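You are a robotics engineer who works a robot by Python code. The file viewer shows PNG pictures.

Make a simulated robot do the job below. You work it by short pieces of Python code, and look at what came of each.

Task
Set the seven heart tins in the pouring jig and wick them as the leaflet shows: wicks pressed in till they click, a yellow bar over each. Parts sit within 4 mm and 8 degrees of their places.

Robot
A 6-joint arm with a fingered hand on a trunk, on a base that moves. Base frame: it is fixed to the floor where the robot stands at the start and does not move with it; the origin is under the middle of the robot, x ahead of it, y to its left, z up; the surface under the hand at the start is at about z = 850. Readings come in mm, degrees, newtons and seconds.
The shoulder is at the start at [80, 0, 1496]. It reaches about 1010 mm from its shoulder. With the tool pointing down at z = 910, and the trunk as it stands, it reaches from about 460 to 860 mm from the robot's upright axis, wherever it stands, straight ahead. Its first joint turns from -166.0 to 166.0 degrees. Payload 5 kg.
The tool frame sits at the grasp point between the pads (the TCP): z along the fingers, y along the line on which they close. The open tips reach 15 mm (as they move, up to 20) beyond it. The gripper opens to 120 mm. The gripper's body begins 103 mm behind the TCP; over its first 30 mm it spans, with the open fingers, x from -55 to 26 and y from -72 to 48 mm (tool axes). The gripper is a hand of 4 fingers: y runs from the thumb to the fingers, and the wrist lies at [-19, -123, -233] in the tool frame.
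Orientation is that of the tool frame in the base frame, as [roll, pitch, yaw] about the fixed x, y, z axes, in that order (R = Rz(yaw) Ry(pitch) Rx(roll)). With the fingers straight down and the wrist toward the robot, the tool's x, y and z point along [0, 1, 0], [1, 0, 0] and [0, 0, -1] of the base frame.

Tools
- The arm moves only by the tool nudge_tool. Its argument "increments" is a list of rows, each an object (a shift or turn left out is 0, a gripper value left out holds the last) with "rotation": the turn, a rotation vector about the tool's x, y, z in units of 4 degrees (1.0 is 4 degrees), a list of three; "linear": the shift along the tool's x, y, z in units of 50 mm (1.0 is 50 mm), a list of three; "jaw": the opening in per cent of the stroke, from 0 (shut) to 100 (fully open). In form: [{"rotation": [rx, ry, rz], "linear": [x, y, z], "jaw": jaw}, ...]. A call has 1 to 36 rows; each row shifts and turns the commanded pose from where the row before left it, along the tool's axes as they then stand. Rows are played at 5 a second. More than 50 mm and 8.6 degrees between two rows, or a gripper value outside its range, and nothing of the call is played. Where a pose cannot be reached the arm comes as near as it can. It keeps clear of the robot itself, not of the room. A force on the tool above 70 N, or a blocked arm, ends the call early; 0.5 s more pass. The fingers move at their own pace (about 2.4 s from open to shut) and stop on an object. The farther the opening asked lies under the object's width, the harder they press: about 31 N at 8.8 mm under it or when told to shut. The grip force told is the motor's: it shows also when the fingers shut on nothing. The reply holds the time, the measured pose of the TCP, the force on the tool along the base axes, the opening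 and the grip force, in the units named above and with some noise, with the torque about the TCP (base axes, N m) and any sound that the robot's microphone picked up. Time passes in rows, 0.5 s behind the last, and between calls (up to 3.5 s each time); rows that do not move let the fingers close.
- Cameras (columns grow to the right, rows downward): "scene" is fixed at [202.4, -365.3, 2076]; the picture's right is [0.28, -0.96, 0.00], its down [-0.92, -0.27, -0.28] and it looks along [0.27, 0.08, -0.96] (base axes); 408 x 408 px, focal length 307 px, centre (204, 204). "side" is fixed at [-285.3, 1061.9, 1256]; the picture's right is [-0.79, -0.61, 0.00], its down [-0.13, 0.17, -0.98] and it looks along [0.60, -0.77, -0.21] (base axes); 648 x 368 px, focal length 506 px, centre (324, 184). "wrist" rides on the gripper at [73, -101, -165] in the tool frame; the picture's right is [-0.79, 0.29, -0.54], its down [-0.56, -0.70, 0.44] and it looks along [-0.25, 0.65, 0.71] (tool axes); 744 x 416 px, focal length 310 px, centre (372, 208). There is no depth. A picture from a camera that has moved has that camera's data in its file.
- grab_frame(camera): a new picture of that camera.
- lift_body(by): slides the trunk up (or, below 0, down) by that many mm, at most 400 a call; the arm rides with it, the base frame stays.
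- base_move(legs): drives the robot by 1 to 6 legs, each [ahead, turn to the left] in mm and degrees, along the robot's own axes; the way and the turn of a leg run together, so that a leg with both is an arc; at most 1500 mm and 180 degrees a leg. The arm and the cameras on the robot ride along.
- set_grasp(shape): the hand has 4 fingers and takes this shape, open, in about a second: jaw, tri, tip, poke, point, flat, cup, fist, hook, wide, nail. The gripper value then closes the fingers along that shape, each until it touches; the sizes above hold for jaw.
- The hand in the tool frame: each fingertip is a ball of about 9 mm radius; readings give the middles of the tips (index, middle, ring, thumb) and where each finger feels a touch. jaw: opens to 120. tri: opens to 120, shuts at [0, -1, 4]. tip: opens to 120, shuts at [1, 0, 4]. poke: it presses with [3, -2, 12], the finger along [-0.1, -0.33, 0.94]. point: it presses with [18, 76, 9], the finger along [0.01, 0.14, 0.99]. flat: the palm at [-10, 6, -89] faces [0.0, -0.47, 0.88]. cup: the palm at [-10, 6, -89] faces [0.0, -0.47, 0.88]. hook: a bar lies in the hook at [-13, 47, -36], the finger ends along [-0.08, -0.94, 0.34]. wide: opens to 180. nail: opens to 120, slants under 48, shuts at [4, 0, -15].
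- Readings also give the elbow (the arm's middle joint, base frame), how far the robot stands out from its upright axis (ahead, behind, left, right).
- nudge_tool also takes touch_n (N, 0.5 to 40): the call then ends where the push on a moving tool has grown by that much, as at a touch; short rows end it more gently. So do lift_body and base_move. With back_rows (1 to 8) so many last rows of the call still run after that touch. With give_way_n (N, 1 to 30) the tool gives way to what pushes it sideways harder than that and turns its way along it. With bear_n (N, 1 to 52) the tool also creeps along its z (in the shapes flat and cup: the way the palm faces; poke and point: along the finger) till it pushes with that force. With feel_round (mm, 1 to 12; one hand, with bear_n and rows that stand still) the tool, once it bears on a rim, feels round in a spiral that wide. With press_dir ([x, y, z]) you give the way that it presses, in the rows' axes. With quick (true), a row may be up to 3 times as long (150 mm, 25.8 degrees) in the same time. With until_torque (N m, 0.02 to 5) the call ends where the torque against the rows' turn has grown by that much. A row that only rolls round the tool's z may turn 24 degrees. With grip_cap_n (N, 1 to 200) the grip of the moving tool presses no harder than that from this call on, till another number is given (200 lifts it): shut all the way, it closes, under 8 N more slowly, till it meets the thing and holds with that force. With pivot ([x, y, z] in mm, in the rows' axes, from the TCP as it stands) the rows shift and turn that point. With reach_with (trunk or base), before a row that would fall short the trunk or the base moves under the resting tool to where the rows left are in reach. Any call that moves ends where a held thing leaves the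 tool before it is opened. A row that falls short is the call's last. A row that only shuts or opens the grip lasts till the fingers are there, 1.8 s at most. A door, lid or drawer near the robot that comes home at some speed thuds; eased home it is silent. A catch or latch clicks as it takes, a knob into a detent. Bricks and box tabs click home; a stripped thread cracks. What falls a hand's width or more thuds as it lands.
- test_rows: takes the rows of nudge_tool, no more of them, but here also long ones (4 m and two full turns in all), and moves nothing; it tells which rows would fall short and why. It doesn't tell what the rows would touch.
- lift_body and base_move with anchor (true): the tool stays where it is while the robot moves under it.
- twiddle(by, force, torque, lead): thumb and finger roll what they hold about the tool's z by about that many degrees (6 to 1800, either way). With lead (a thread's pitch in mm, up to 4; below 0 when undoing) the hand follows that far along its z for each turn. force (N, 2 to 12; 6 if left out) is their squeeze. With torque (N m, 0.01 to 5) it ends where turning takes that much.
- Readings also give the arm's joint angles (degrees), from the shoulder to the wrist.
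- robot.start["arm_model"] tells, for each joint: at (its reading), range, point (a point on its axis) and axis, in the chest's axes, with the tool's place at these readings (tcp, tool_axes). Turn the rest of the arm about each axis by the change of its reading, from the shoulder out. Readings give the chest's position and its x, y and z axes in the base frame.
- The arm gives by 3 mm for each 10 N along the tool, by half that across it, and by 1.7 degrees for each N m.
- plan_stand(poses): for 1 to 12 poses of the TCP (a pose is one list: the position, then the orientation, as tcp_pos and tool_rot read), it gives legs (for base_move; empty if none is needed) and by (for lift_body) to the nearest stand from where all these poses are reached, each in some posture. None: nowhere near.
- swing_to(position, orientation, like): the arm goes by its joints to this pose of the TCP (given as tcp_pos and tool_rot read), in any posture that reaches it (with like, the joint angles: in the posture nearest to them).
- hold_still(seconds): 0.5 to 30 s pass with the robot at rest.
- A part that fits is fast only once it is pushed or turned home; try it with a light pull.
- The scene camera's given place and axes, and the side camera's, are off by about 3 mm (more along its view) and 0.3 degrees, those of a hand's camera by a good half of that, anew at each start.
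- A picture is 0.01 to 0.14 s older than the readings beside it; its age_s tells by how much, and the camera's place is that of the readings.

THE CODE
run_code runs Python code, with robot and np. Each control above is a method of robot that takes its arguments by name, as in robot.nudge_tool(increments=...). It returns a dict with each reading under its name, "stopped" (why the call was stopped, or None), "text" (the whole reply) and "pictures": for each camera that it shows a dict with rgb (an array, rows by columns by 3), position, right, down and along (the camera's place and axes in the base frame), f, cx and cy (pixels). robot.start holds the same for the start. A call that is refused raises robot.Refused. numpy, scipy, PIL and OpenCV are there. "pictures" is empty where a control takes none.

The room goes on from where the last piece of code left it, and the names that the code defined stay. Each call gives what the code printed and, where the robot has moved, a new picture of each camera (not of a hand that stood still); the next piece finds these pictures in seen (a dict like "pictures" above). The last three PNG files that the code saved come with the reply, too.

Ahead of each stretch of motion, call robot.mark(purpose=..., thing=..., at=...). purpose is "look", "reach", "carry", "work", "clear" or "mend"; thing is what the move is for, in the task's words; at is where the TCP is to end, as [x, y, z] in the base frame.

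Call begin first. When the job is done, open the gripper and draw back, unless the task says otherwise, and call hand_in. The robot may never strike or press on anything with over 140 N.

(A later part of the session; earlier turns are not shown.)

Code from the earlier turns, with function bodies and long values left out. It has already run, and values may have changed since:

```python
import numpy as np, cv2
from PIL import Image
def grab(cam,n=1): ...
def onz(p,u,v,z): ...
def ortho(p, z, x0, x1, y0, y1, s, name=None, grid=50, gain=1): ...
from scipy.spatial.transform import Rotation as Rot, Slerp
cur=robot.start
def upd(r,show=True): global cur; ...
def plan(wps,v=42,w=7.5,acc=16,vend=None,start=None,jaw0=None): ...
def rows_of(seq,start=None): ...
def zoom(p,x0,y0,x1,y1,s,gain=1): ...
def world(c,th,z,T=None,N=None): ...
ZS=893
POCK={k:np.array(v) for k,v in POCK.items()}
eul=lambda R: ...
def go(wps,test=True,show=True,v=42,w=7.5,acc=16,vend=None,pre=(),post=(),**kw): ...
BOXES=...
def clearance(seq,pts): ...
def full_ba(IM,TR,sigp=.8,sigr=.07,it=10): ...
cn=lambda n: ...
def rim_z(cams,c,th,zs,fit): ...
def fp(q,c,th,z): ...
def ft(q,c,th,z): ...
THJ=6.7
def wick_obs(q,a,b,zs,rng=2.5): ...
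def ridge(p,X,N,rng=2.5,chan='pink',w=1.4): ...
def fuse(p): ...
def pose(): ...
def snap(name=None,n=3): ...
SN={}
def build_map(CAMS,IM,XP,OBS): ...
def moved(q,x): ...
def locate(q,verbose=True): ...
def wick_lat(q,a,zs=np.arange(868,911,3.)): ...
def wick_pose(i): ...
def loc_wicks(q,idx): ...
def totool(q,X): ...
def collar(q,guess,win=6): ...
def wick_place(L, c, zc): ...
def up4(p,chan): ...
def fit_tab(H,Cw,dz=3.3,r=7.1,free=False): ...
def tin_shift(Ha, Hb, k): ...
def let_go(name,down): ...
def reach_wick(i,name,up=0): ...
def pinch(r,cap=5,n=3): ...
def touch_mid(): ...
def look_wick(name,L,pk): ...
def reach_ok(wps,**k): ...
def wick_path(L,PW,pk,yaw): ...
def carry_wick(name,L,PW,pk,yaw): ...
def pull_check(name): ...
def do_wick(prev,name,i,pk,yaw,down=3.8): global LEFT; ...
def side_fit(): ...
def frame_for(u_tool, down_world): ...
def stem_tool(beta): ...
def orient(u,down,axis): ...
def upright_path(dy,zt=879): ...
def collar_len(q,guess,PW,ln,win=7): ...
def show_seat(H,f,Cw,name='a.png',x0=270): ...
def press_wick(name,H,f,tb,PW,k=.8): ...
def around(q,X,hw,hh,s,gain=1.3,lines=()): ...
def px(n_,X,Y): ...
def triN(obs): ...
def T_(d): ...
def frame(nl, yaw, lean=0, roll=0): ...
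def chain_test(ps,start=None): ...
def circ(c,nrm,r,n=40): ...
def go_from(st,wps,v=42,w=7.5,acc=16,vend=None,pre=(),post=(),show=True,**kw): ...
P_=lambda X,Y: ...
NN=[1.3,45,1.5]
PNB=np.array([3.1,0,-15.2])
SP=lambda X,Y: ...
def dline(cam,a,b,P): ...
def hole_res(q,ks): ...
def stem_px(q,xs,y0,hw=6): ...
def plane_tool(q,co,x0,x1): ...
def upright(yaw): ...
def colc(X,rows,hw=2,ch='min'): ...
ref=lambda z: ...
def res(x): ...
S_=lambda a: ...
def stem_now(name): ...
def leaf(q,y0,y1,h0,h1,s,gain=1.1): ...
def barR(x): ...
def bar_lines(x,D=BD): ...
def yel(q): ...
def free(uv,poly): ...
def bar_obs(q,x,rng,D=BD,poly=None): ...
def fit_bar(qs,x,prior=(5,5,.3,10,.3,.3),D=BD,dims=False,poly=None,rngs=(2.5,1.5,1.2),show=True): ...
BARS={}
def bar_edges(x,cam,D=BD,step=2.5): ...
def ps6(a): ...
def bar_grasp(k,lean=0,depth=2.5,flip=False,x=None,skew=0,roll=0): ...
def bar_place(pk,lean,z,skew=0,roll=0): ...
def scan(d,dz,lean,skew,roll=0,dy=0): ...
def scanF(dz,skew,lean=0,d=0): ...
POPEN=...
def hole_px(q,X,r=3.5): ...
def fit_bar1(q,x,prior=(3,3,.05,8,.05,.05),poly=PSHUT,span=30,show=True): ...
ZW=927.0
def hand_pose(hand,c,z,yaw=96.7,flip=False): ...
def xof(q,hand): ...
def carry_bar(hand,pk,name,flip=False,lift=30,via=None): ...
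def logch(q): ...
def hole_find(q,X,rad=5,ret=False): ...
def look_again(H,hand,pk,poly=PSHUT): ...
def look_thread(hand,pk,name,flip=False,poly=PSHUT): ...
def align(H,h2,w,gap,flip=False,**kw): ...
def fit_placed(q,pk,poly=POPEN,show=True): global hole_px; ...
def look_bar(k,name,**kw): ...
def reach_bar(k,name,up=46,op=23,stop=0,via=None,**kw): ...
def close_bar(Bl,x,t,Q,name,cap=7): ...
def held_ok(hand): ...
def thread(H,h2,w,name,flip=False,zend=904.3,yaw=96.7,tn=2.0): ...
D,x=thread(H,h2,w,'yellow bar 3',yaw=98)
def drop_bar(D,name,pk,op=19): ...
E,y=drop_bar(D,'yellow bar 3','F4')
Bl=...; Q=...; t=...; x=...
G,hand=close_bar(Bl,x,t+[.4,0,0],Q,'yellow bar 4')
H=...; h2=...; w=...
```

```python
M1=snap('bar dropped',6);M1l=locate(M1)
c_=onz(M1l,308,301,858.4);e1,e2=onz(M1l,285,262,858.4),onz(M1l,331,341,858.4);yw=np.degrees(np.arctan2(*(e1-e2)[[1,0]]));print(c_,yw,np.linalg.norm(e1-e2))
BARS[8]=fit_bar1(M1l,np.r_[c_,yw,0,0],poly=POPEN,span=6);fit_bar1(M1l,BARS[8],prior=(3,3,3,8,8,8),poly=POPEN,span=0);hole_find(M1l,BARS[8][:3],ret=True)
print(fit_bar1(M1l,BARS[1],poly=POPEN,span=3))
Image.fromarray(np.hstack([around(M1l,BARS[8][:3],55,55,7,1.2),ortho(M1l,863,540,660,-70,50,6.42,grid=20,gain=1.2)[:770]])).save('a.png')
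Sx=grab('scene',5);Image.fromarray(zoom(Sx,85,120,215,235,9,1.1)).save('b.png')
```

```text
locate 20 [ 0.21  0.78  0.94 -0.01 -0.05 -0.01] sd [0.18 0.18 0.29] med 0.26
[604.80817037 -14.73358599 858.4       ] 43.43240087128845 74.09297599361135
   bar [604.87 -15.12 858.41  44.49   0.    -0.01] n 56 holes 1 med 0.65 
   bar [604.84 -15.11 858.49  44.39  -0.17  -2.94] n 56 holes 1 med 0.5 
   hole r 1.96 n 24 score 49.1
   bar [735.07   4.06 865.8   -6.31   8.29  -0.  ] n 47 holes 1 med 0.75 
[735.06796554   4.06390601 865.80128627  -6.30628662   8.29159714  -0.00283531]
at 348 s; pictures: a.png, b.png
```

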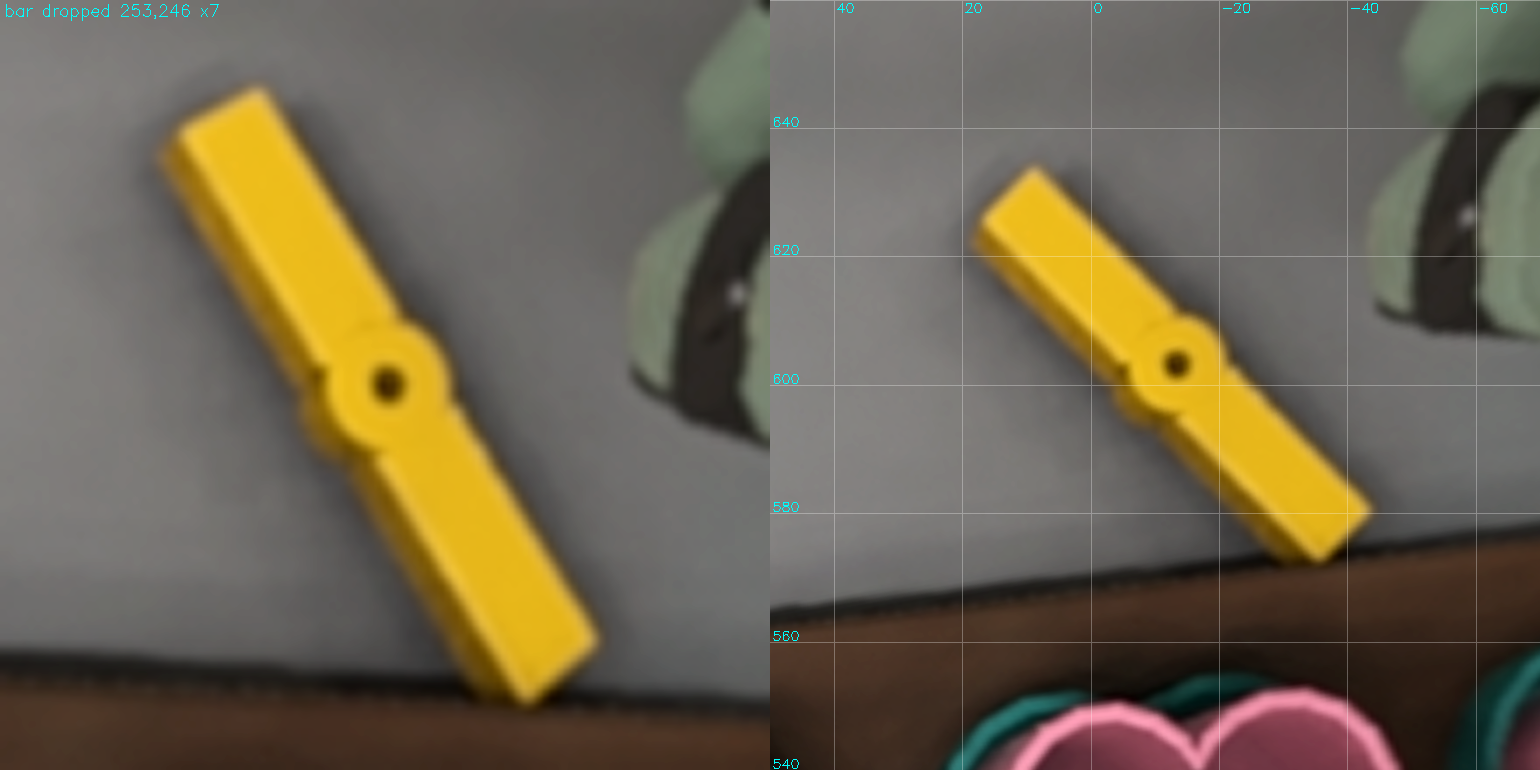

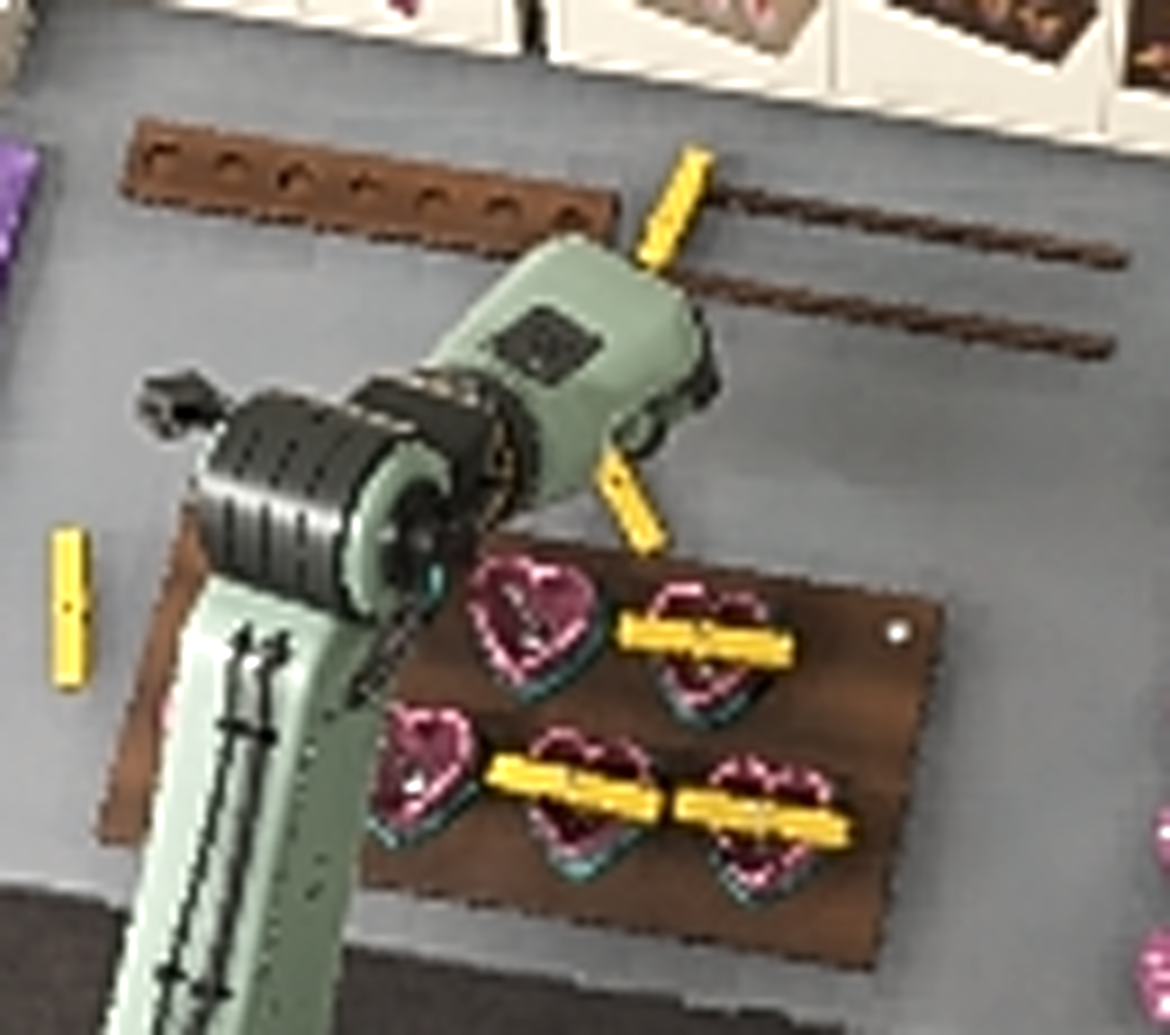

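```python
import inspect
print(pose())
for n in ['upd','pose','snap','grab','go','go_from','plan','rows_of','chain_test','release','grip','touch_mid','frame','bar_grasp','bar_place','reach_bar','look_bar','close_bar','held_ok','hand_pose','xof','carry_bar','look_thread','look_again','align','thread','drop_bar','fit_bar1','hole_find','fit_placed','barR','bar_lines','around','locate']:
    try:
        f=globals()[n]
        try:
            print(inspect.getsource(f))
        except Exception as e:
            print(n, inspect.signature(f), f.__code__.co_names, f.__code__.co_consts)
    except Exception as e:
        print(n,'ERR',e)
```

```text
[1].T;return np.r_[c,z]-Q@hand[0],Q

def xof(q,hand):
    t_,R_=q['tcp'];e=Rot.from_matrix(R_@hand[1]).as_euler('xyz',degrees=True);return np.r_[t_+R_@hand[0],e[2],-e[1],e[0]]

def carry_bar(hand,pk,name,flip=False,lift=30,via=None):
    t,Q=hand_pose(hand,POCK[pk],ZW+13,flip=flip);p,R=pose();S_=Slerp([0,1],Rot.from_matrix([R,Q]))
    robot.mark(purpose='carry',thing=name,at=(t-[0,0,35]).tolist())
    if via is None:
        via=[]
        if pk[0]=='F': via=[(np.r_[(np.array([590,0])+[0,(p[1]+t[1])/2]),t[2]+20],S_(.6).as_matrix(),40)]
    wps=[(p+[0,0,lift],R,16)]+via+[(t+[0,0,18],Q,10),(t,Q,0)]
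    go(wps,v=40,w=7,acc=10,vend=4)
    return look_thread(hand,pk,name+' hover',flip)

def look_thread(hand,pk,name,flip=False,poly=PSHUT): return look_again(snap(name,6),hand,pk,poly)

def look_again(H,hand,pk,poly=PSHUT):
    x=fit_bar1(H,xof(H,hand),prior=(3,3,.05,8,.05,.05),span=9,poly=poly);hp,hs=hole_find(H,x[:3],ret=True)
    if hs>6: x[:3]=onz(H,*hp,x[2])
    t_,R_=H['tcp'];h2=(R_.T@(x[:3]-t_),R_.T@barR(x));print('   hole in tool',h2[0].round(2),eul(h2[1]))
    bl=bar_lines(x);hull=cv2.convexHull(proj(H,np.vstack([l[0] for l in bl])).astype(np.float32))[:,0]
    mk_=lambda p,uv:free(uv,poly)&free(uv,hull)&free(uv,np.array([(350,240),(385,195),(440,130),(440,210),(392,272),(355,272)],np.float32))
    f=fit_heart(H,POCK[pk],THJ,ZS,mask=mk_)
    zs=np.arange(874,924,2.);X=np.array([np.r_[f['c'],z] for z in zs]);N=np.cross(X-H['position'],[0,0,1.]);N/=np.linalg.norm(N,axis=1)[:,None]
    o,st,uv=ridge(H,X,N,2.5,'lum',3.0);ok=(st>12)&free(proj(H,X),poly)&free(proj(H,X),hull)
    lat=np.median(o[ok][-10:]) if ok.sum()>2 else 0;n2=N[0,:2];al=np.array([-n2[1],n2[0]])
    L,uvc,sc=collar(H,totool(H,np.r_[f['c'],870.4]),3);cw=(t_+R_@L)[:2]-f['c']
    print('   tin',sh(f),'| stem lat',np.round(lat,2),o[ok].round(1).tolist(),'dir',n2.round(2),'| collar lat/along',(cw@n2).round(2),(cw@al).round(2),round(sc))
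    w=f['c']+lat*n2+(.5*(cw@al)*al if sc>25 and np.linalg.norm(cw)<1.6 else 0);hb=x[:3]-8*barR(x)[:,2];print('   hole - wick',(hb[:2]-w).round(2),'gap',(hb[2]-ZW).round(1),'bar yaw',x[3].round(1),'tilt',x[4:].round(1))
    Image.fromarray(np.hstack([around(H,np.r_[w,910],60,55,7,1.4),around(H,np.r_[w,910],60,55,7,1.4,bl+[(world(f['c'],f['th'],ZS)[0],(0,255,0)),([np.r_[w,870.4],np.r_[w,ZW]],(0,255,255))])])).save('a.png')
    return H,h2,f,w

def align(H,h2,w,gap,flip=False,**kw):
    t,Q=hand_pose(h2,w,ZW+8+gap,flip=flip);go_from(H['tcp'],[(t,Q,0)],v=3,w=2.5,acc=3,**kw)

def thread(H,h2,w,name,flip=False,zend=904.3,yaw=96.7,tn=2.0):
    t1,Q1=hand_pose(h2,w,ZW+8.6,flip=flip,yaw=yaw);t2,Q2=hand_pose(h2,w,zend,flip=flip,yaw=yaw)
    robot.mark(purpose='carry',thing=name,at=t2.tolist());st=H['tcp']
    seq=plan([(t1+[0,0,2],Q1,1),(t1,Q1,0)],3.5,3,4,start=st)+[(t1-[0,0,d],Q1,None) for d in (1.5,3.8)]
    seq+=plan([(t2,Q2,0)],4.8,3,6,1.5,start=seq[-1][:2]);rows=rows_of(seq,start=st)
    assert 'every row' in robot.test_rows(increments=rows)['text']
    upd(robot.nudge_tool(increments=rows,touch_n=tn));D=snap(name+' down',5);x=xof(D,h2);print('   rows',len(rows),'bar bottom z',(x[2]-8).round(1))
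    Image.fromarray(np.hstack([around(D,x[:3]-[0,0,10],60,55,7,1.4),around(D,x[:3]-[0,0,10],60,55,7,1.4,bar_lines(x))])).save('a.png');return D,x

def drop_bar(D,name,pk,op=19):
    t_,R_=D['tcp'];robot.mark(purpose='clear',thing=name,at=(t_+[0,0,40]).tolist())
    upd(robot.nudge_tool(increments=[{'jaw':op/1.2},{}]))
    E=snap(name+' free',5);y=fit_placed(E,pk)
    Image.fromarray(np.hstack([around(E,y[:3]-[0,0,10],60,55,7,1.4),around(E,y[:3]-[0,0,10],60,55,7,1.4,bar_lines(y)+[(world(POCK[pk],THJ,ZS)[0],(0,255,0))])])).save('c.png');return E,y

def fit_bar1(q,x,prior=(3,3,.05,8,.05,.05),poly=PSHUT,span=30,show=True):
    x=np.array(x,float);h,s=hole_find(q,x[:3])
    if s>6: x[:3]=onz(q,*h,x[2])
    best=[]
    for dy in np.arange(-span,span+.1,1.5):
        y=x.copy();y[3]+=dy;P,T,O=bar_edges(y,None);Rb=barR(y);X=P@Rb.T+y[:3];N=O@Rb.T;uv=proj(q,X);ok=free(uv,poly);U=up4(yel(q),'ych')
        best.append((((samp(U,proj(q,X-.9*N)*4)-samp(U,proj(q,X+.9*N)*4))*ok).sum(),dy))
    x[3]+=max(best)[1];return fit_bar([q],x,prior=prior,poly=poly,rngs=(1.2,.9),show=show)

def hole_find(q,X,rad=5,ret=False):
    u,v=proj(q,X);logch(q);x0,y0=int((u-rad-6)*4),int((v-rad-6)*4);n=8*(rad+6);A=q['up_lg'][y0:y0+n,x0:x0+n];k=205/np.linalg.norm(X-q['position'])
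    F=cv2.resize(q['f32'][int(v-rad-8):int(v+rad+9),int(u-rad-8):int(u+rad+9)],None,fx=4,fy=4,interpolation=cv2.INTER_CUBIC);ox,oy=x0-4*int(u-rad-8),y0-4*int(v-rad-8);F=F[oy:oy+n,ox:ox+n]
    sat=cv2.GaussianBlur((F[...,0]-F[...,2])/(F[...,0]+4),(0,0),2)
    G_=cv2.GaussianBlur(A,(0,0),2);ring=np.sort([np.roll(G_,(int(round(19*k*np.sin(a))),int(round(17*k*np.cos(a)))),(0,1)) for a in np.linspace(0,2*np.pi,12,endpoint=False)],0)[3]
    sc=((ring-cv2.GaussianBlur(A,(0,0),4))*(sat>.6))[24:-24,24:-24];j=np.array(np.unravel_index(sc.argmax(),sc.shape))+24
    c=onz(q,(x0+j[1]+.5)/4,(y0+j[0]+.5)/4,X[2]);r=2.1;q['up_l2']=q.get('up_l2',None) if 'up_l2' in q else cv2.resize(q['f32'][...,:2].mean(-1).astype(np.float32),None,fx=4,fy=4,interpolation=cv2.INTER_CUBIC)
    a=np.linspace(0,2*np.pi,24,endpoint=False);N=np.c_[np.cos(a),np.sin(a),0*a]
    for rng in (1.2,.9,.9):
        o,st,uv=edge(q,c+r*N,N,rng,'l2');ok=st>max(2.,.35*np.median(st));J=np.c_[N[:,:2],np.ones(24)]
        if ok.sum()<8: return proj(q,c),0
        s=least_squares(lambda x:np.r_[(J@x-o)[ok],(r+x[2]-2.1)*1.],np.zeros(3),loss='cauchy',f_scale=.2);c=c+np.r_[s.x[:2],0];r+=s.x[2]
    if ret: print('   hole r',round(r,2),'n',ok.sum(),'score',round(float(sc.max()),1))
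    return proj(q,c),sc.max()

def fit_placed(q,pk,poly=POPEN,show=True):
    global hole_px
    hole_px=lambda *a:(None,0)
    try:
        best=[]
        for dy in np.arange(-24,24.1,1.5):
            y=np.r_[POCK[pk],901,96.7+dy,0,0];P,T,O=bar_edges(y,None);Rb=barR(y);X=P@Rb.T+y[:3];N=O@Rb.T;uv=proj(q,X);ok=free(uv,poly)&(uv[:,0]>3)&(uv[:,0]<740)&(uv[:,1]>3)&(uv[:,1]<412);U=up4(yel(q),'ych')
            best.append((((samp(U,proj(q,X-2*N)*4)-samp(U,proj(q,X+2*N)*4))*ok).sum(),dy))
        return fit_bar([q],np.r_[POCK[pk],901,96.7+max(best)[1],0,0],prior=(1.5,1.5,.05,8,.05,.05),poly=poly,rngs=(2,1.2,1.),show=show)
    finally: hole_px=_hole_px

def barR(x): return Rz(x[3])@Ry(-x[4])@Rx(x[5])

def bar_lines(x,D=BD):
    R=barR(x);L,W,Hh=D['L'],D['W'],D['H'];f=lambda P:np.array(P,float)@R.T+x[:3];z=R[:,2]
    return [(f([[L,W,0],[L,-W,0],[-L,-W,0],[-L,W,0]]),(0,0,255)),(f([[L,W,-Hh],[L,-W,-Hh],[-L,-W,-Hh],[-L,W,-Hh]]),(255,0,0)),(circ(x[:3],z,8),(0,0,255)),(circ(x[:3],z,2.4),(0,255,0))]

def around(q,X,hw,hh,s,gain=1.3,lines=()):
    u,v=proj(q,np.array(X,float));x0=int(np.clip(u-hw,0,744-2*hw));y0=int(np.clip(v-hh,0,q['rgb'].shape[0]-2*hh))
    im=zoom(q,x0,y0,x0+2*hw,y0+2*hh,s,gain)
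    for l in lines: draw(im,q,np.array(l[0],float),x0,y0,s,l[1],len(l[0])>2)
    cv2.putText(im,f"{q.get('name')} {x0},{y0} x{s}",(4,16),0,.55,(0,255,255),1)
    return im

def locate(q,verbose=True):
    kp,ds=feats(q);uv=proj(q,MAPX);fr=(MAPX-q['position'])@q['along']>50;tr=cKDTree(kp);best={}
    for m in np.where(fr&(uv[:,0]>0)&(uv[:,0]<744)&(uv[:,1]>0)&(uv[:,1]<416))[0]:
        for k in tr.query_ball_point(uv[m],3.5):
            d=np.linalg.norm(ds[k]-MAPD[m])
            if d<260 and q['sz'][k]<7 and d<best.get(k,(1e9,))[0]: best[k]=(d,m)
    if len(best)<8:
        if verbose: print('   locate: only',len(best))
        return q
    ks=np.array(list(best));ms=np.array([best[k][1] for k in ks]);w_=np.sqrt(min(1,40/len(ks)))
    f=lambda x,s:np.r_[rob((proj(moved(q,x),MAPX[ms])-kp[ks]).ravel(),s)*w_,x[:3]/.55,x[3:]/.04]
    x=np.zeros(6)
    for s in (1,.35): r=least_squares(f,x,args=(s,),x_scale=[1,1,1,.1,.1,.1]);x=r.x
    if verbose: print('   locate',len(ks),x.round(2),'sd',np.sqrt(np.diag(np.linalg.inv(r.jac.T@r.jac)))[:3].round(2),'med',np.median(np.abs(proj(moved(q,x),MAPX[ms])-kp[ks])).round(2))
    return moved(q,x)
at 348 s; pictures: none, as the robot has not moved
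```

```python
print(pose())
```

```text
(array([601.19548751, -21.44463306, 936.4693294 ]), array([[ 0.26076257,  0.96402234,  0.05161204],
       [ 0.96538986, -0.26066463, -0.00873857],
       [ 0.00502925,  0.05210443, -0.99862898]]))
at 348 s; pictures: none, as the robot has not moved
```

```python
q=snap('resume',4)
Image.fromarray(zoom(q,0,0,744,416,2,1.3)).save('a.png')
s=grab('scene',4);Image.fromarray(cv2.resize(s['rgb'][90:270,60:260],None,fx=5,fy=5,interpolation=cv2.INTER_CUBIC)).save('b.png')
s2=grab('side',4);Image.fromarray(cv2.resize(s2['rgb'],None,fx=2,fy=2,interpolation=cv2.INTER_CUBIC)).save('c.png')
print(list(SN.keys())[-40:])
print(BOXES)
```

```text
['fw nail grip', 'fw nail up', 'fw over hole', 'fw laid', 'fw stem open', 'fw stem pre', 'fw stem grip', 'fw stem lift', 'fw stem hold', 'fw hover B1', 'fw down', 'fw down2', 'fw re pre', 'fw re miss', 'fw re pre2', 'fallen wick down', 'fallen wick pull', 'fw after pull', 'yellow bar 1 pre', 'yellow bar 1 grip', 'yellow bar 1 hover', 'yellow bar 1 hover2', 'yellow bar 1 down', 'yellow bar 1 free', 'bar1 up', 'yellow bar 2 pre', 'yellow bar 2 grip', 'yellow bar 2 hover', 'yellow bar 2 down', 'yellow bar 2 free', 'yellow bar 3 pre', 'yellow bar 3 grip', 'yellow bar 3 hover', 'yellow bar 3 down', 'yellow bar 3 free', 'yellow bar 4 pre', 'yellow bar 4 grip', 'yellow bar 4 hover', 'bar dropped', 'resume']
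[((-60, -80, -160), (29, 52, -80)), ((-47, -20, -90), (-20, 52, -35)), ((-25, 10, -90), (25, 68, -25)), ((-23, 15, -25), (23, 60, 14)), ((-16, -66, -100), (16, -15, 12)), ((50, -125, -190), (95, -80, -140)), ((-64, -170, -280), (26, -50, -150))]
at 348 s; pictures: a.png, b.png, c.png
```

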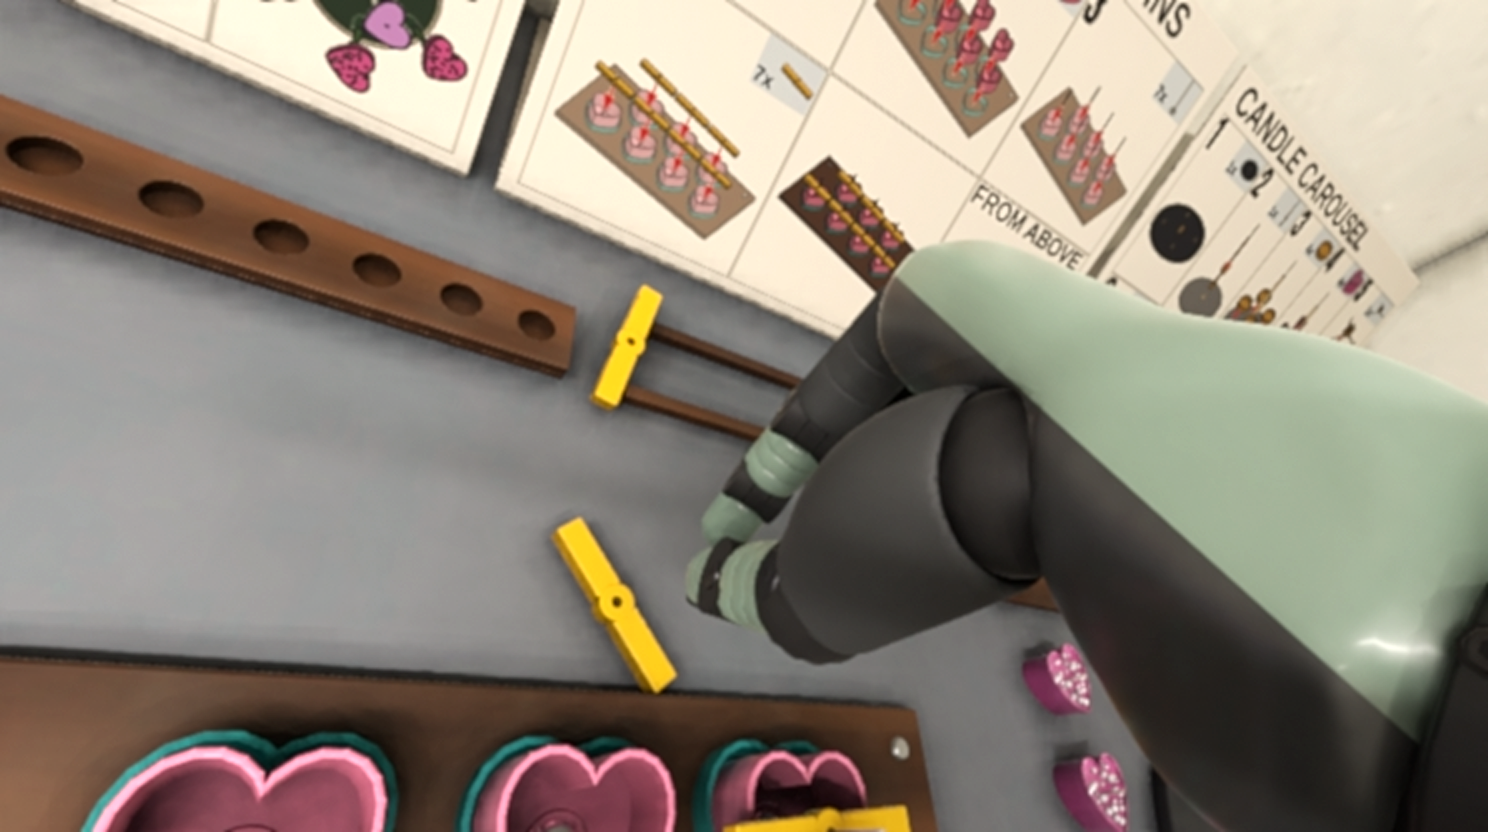

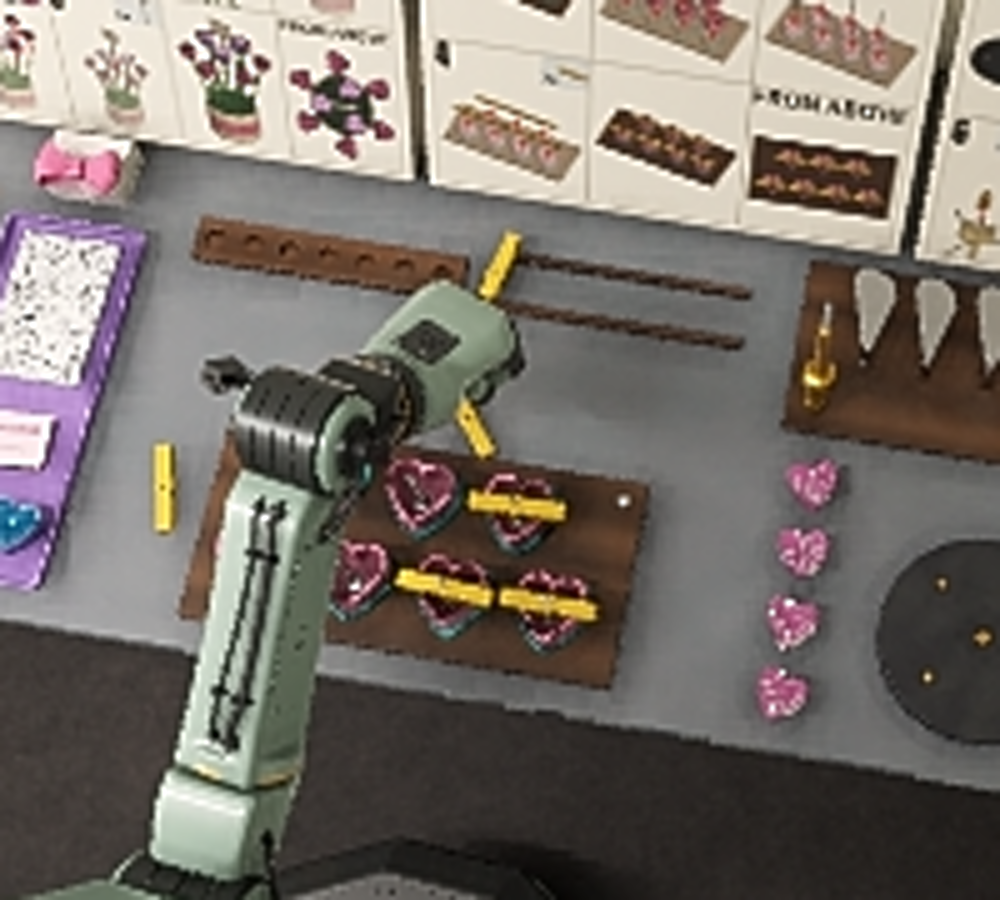

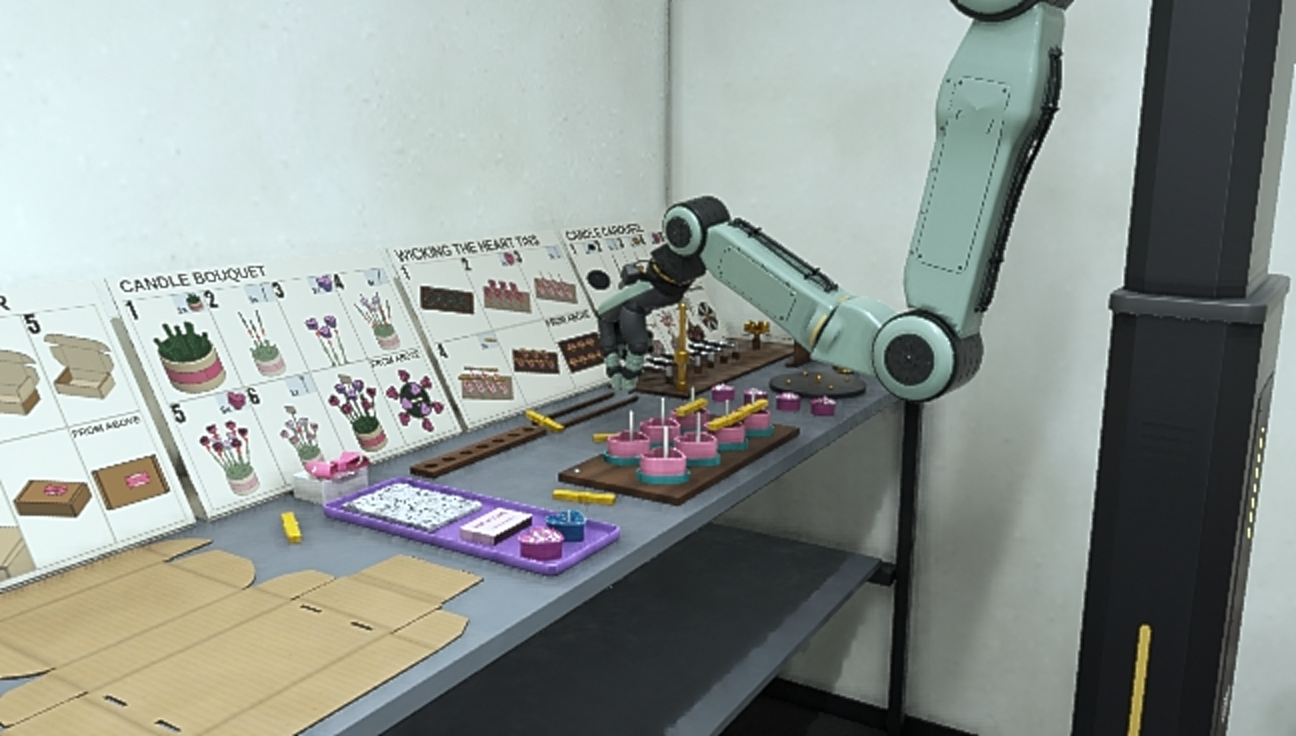

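```python
ks=[k for k in SN if k and 'fw' in k];print(ks)
ims=[]
for k in ks:
    if 'nail' in k or 'over hole' in k or 'laid' in k:
        q=SN[k];print(k,q['open'],q['tcp'][0].round(1),eul(q['tcp'][1]))
        im=zoom(q,290,190,450,340,4,1.4);cv2.putText(im,k,(4,16),0,.55,(0,255,255),1);ims.append(im)
while len(ims)%3: ims.append(ims[0]*0)
Image.fromarray(np.vstack([np.hstack(ims[i:i+3]) for i in range(0,len(ims),3)])).save('a.png')
```

```text
['fw hover', 'fw pre', 'fw grip', 'fw grip2', 'fw pre2', 'fw grip3', 'fw nail open', 'fw nail 24', 'fw nail pre', 'fw nail grip', 'fw nail up', 'fw over hole', 'fw laid', 'fw stem open', 'fw stem pre', 'fw stem grip', 'fw stem lift', 'fw stem hold', 'fw hover B1', 'fw down', 'fw down2', 'fw re pre', 'fw re miss', 'fw re pre2', 'fw after pull']
fw nail open 111.1 [721.9  45.9 895.9] [179.6   0.3 140.9]
fw nail 24 46.2 [730.   43.2 892.5] [-179.9   -0.3  133.6]
fw nail pre 23.6 [730.5  40.1 853.5] [178.5   0.  131.7]
fw nail grip 7.3 [731.   42.1 853.7] [178.4  -0.1 131.6]
fw nail up 6.2 [721.9  53.1 876.8] [178.4   0.1 136.7]
fw over hole 5.5 [713.6  81.3 864.1] [179.1  -0.    5.6]
fw laid 5.5 [717.   81.2 855.8] [179.1  -0.1   5.8]
at 348 s; pictures: a.png
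```

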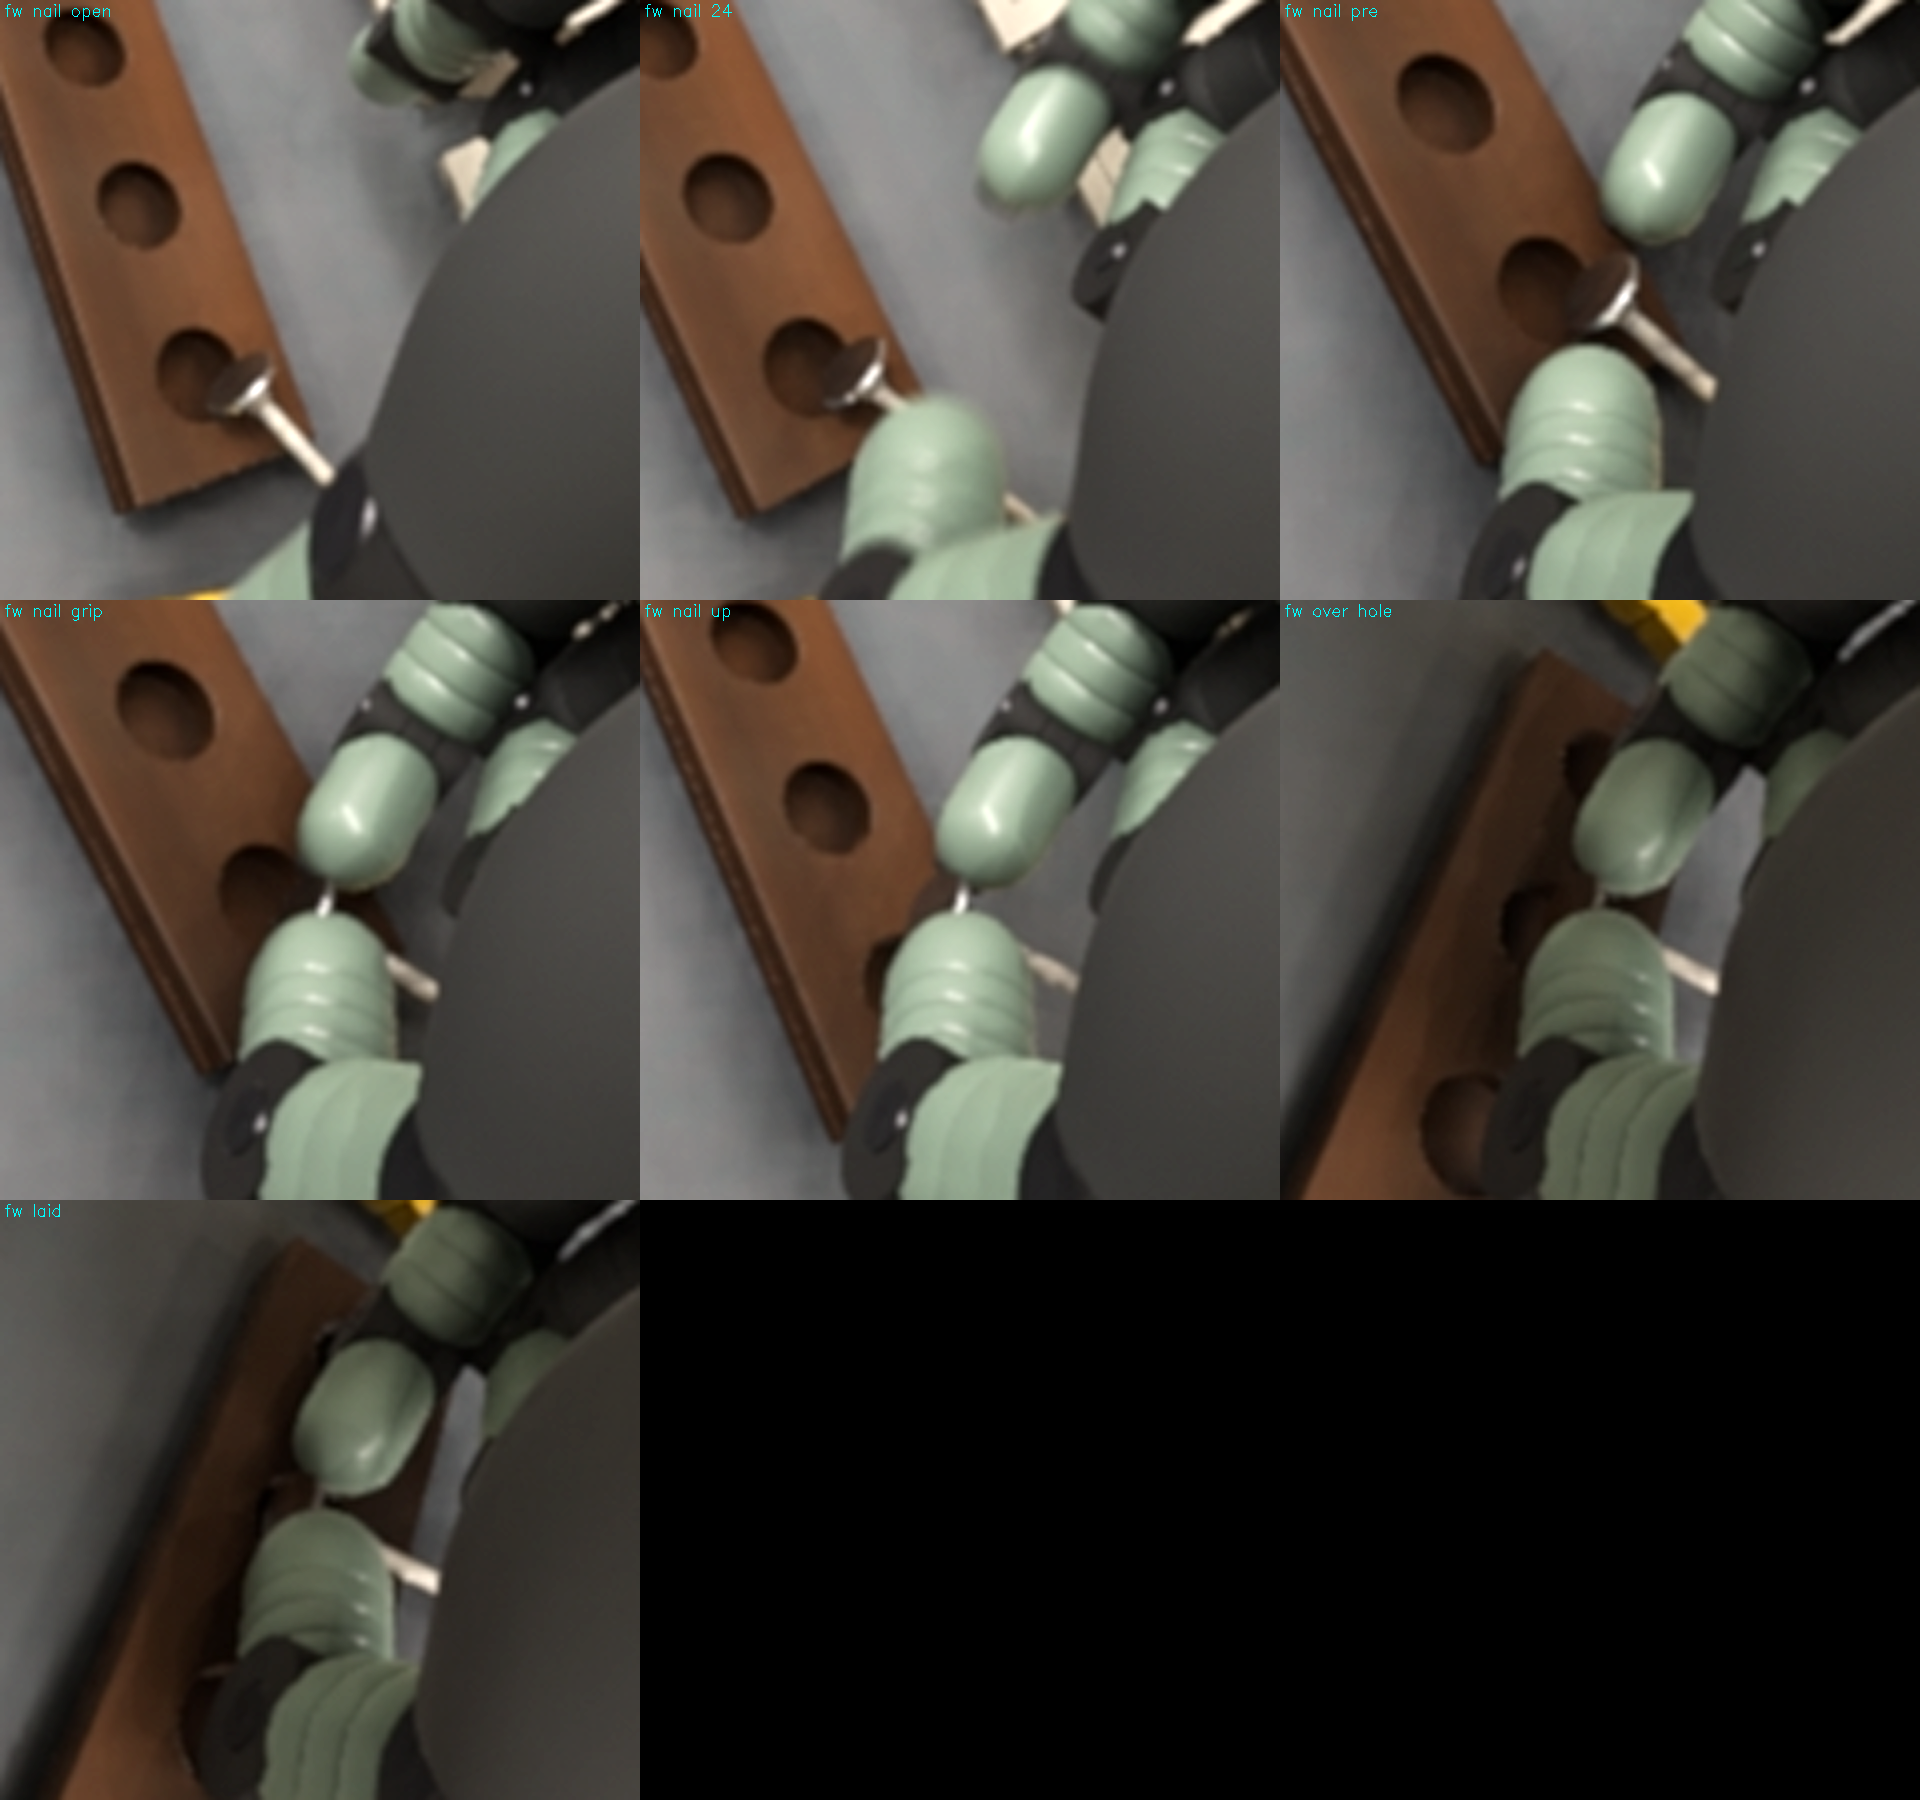

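```python
def ngrasp(x,skew=0,flip=False,dx=0,h=0):
    Rb=barR(x);Q=Rb@frame(NN,(180 if flip else 0)+skew);u=Rb[:,0]*(-1 if flip else 1)
    return x[:3]-dx*u+(1.0+h)*Rb[:,2]-Q@PNB,Q
WICKS=np.array([np.r_[POCK[k],z] for k in POCK for z in (900,914,927)])
t,Q=ngrasp(BARS[8],skew=-17);print(t.round(1),eul(Q))
p,R=pose();S_=Slerp([0,1],Rot.from_matrix([R,Q]))
wps=[(t+[0,0,84],S_(.55).as_matrix(),20),(t+[0,0,54],Q,0)]
print(clearance(plan(wps),WICKS),chain_test([(w[0],w[1]) for w in wps]+[(t,Q)]))
robot.mark(purpose='mend',thing='dropped yellow bar',at=t.tolist())
go(wps,v=36,w=7.5,acc=12)
upd(robot.set_grasp(shape='nail'))
p,R=pose()
seq=[(p+(t+[0,0,22]-p)*s,Q,26) for s in (0.02,.06,.12,.2,.3,.42,.56,.7,.83,.93,.99,1)]
upd(robot.nudge_tool(increments=rows_of(seq)));print(cur['fingertips'])
B=snap('bar8 pre',4);Image.fromarray(np.hstack([around(B,BARS[8][:3],80,70,5,1.4),around(B,BARS[8][:3],80,70,5,1.4,bar_lines(BARS[8]))])).save('a.png')
```

```text
[602.3 -16.9 844.2] [178.1  -0.1  25.8]
(np.float64(15.0), 1, 4) every row is in reach
fingertips at the last pose, as now bent (base frame): [[607.0, -25.0, 841.0], [587.0, -16.0, 901.0], [567.0, -22.0, 911.0], [597.0, -8.0, 841.0]]
t 350.3 p [601.3, -16.8, 899.9] rot [177.9, -0.2, 26.0] F [-0.2, 0.8, -0.6] open 0.0 g 6.6 stop None
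   | joints allow a turn about the tool's z of: [30.0, -170.0]
   rows 10 err [-1.9  0.5  1.6]
t 351.2 p [601.4, -16.7, 900.1] rot [177.9, -0.2, 26.1] F [0.2, 0.2, 0.1] open 111.0 g 0.0 stop None
t 353.9 p [602.6, -16.9, 866.2] rot [177.9, 0.1, 25.5] F [-0.5, -0.2, 0.5] open 26.4 g 0.1 stop None
   | joints allow a turn about the tool's z of: [50.0, -190.0]
[[3.9, 23.8, -15.1], [-12.7, -3.7, -54.4], [-33.6, -8.0, -65.2], [3.1, -22.9, -15.8]]
at 354 s; pictures: scene, wrist, side, a.png
```

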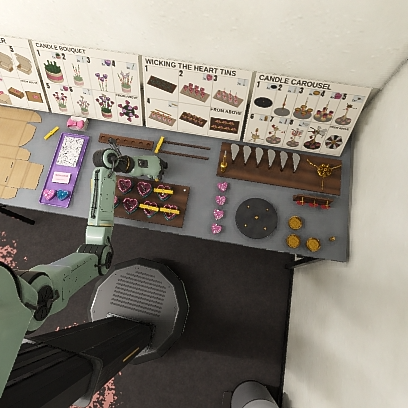

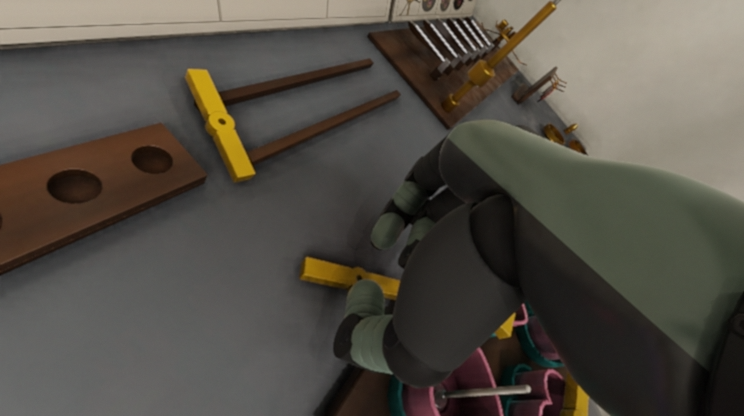

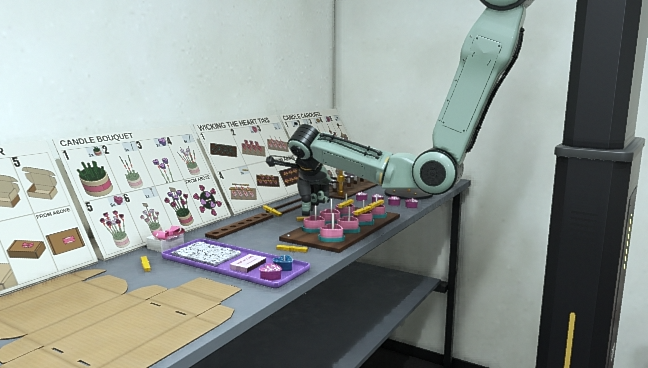

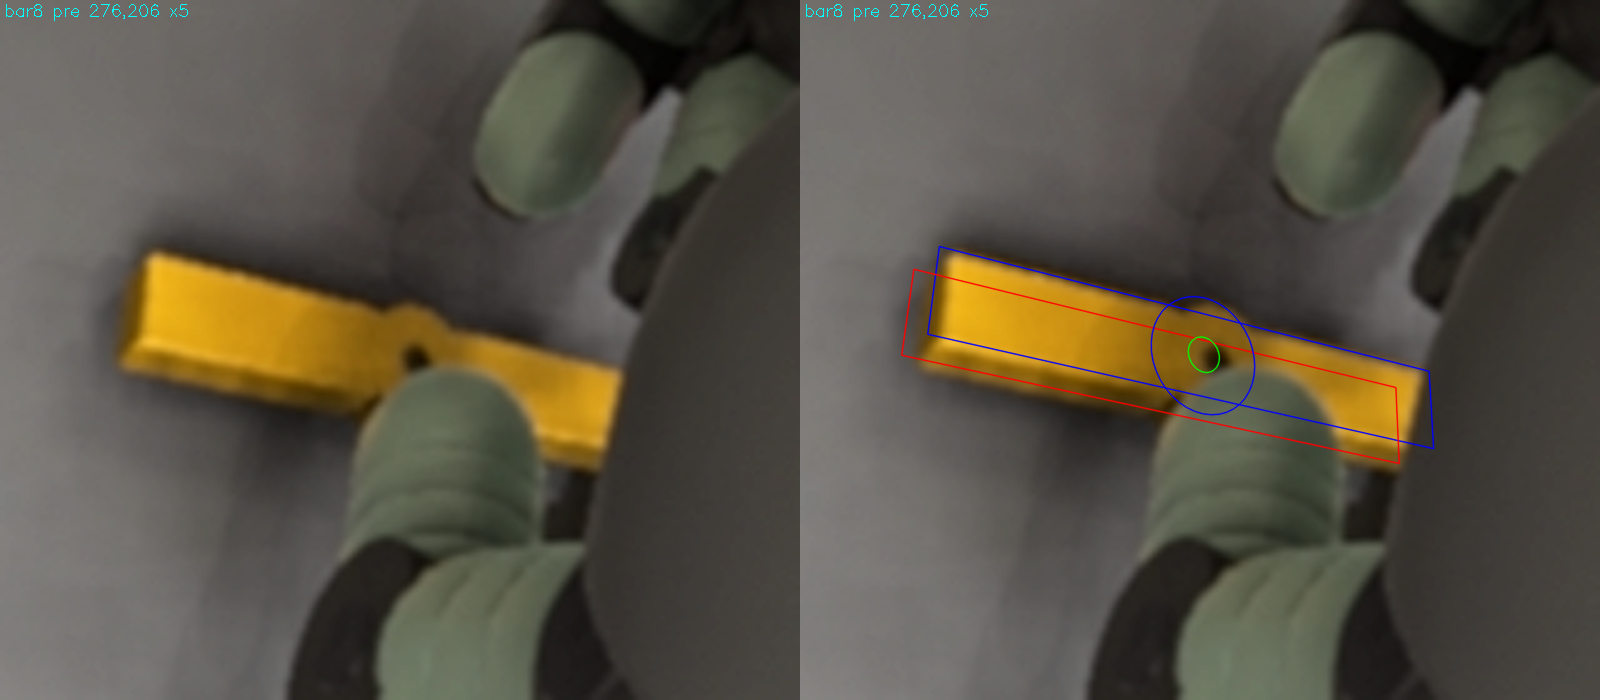

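```python
NOPEN=np.array([(331,345),(335,325),(346,310),(347,292),(355,280),(366,277),(378,282),(385,295),(386,312),(393,310),(399,278),(396,262),(406,238),(392,249),(376,251),(369,238),(378,214),(400,182),(440,135),(450,120),(490,112),(744,190),(744,416),(580,416),(520,310),(420,390),(380,375),(345,362)],np.float32)
Bl=locate(B)
x=fit_bar1(Bl,BARS[8],prior=(3,3,.05,5,.05,.05),poly=NOPEN,span=4.5);print(x.round(2))
PNB2=np.array([3.4,.4,-15.4])
t_,R_=Bl['tcp'];print('hub in tool',(R_.T@(x[:3]-t_)).round(2), 'tcp',t_.round(1))
Image.fromarray(np.hstack([around(Bl,x[:3],70,55,6,1.5),around(Bl,x[:3],70,55,6,1.5,bar_lines(x))])).save('a.png')
e=np.array([571,-15.]);d=np.array([-.117,.993])
Image.fromarray(around(Bl,x[:3]+[-20,20,0],120,90,5,2.0,[([np.r_[e-80*d,863],np.r_[e+100*d,863]],(0,255,0)),([np.r_[e-80*d,850.4],np.r_[e+100*d,850.4]],(255,0,0))])).save('b.png')
print(cur['elbow'],cur['chest_position'] if 'chest_position' in cur else cur.keys())
```

```text
locate 10 [-0.32 -0.02  0.21 -0.01 -0.02 -0.01] sd [0.3  0.47 0.29] med 0.33
   bar [603.03 -16.08 858.42  44.59  -0.01  -0.01] n 40 holes 1 med 0.8 
[603.03 -16.08 858.42  44.59  -0.01  -0.01]
hub in tool [ 0.81 -0.9   7.59] tcp [602.6 -17.  866. ]
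[198.6, 18.6, 1051.0] dict_keys(['stopped', 'text', 'clock', 'tcp_pos', 'tool_rot', 'wrist_force', 'ft_torque', 'opening', 'grasp_force', 'shape', 'fingertips', 'joint angles', 'elbow', "joints allow a turn about the tool's z of", 'trunk travel left (down, up)', 'robot x, y, heading', 'stands out', 'chest position', 'chest axes', 'pictures'])
at 354 s; pictures: a.png, b.png
```

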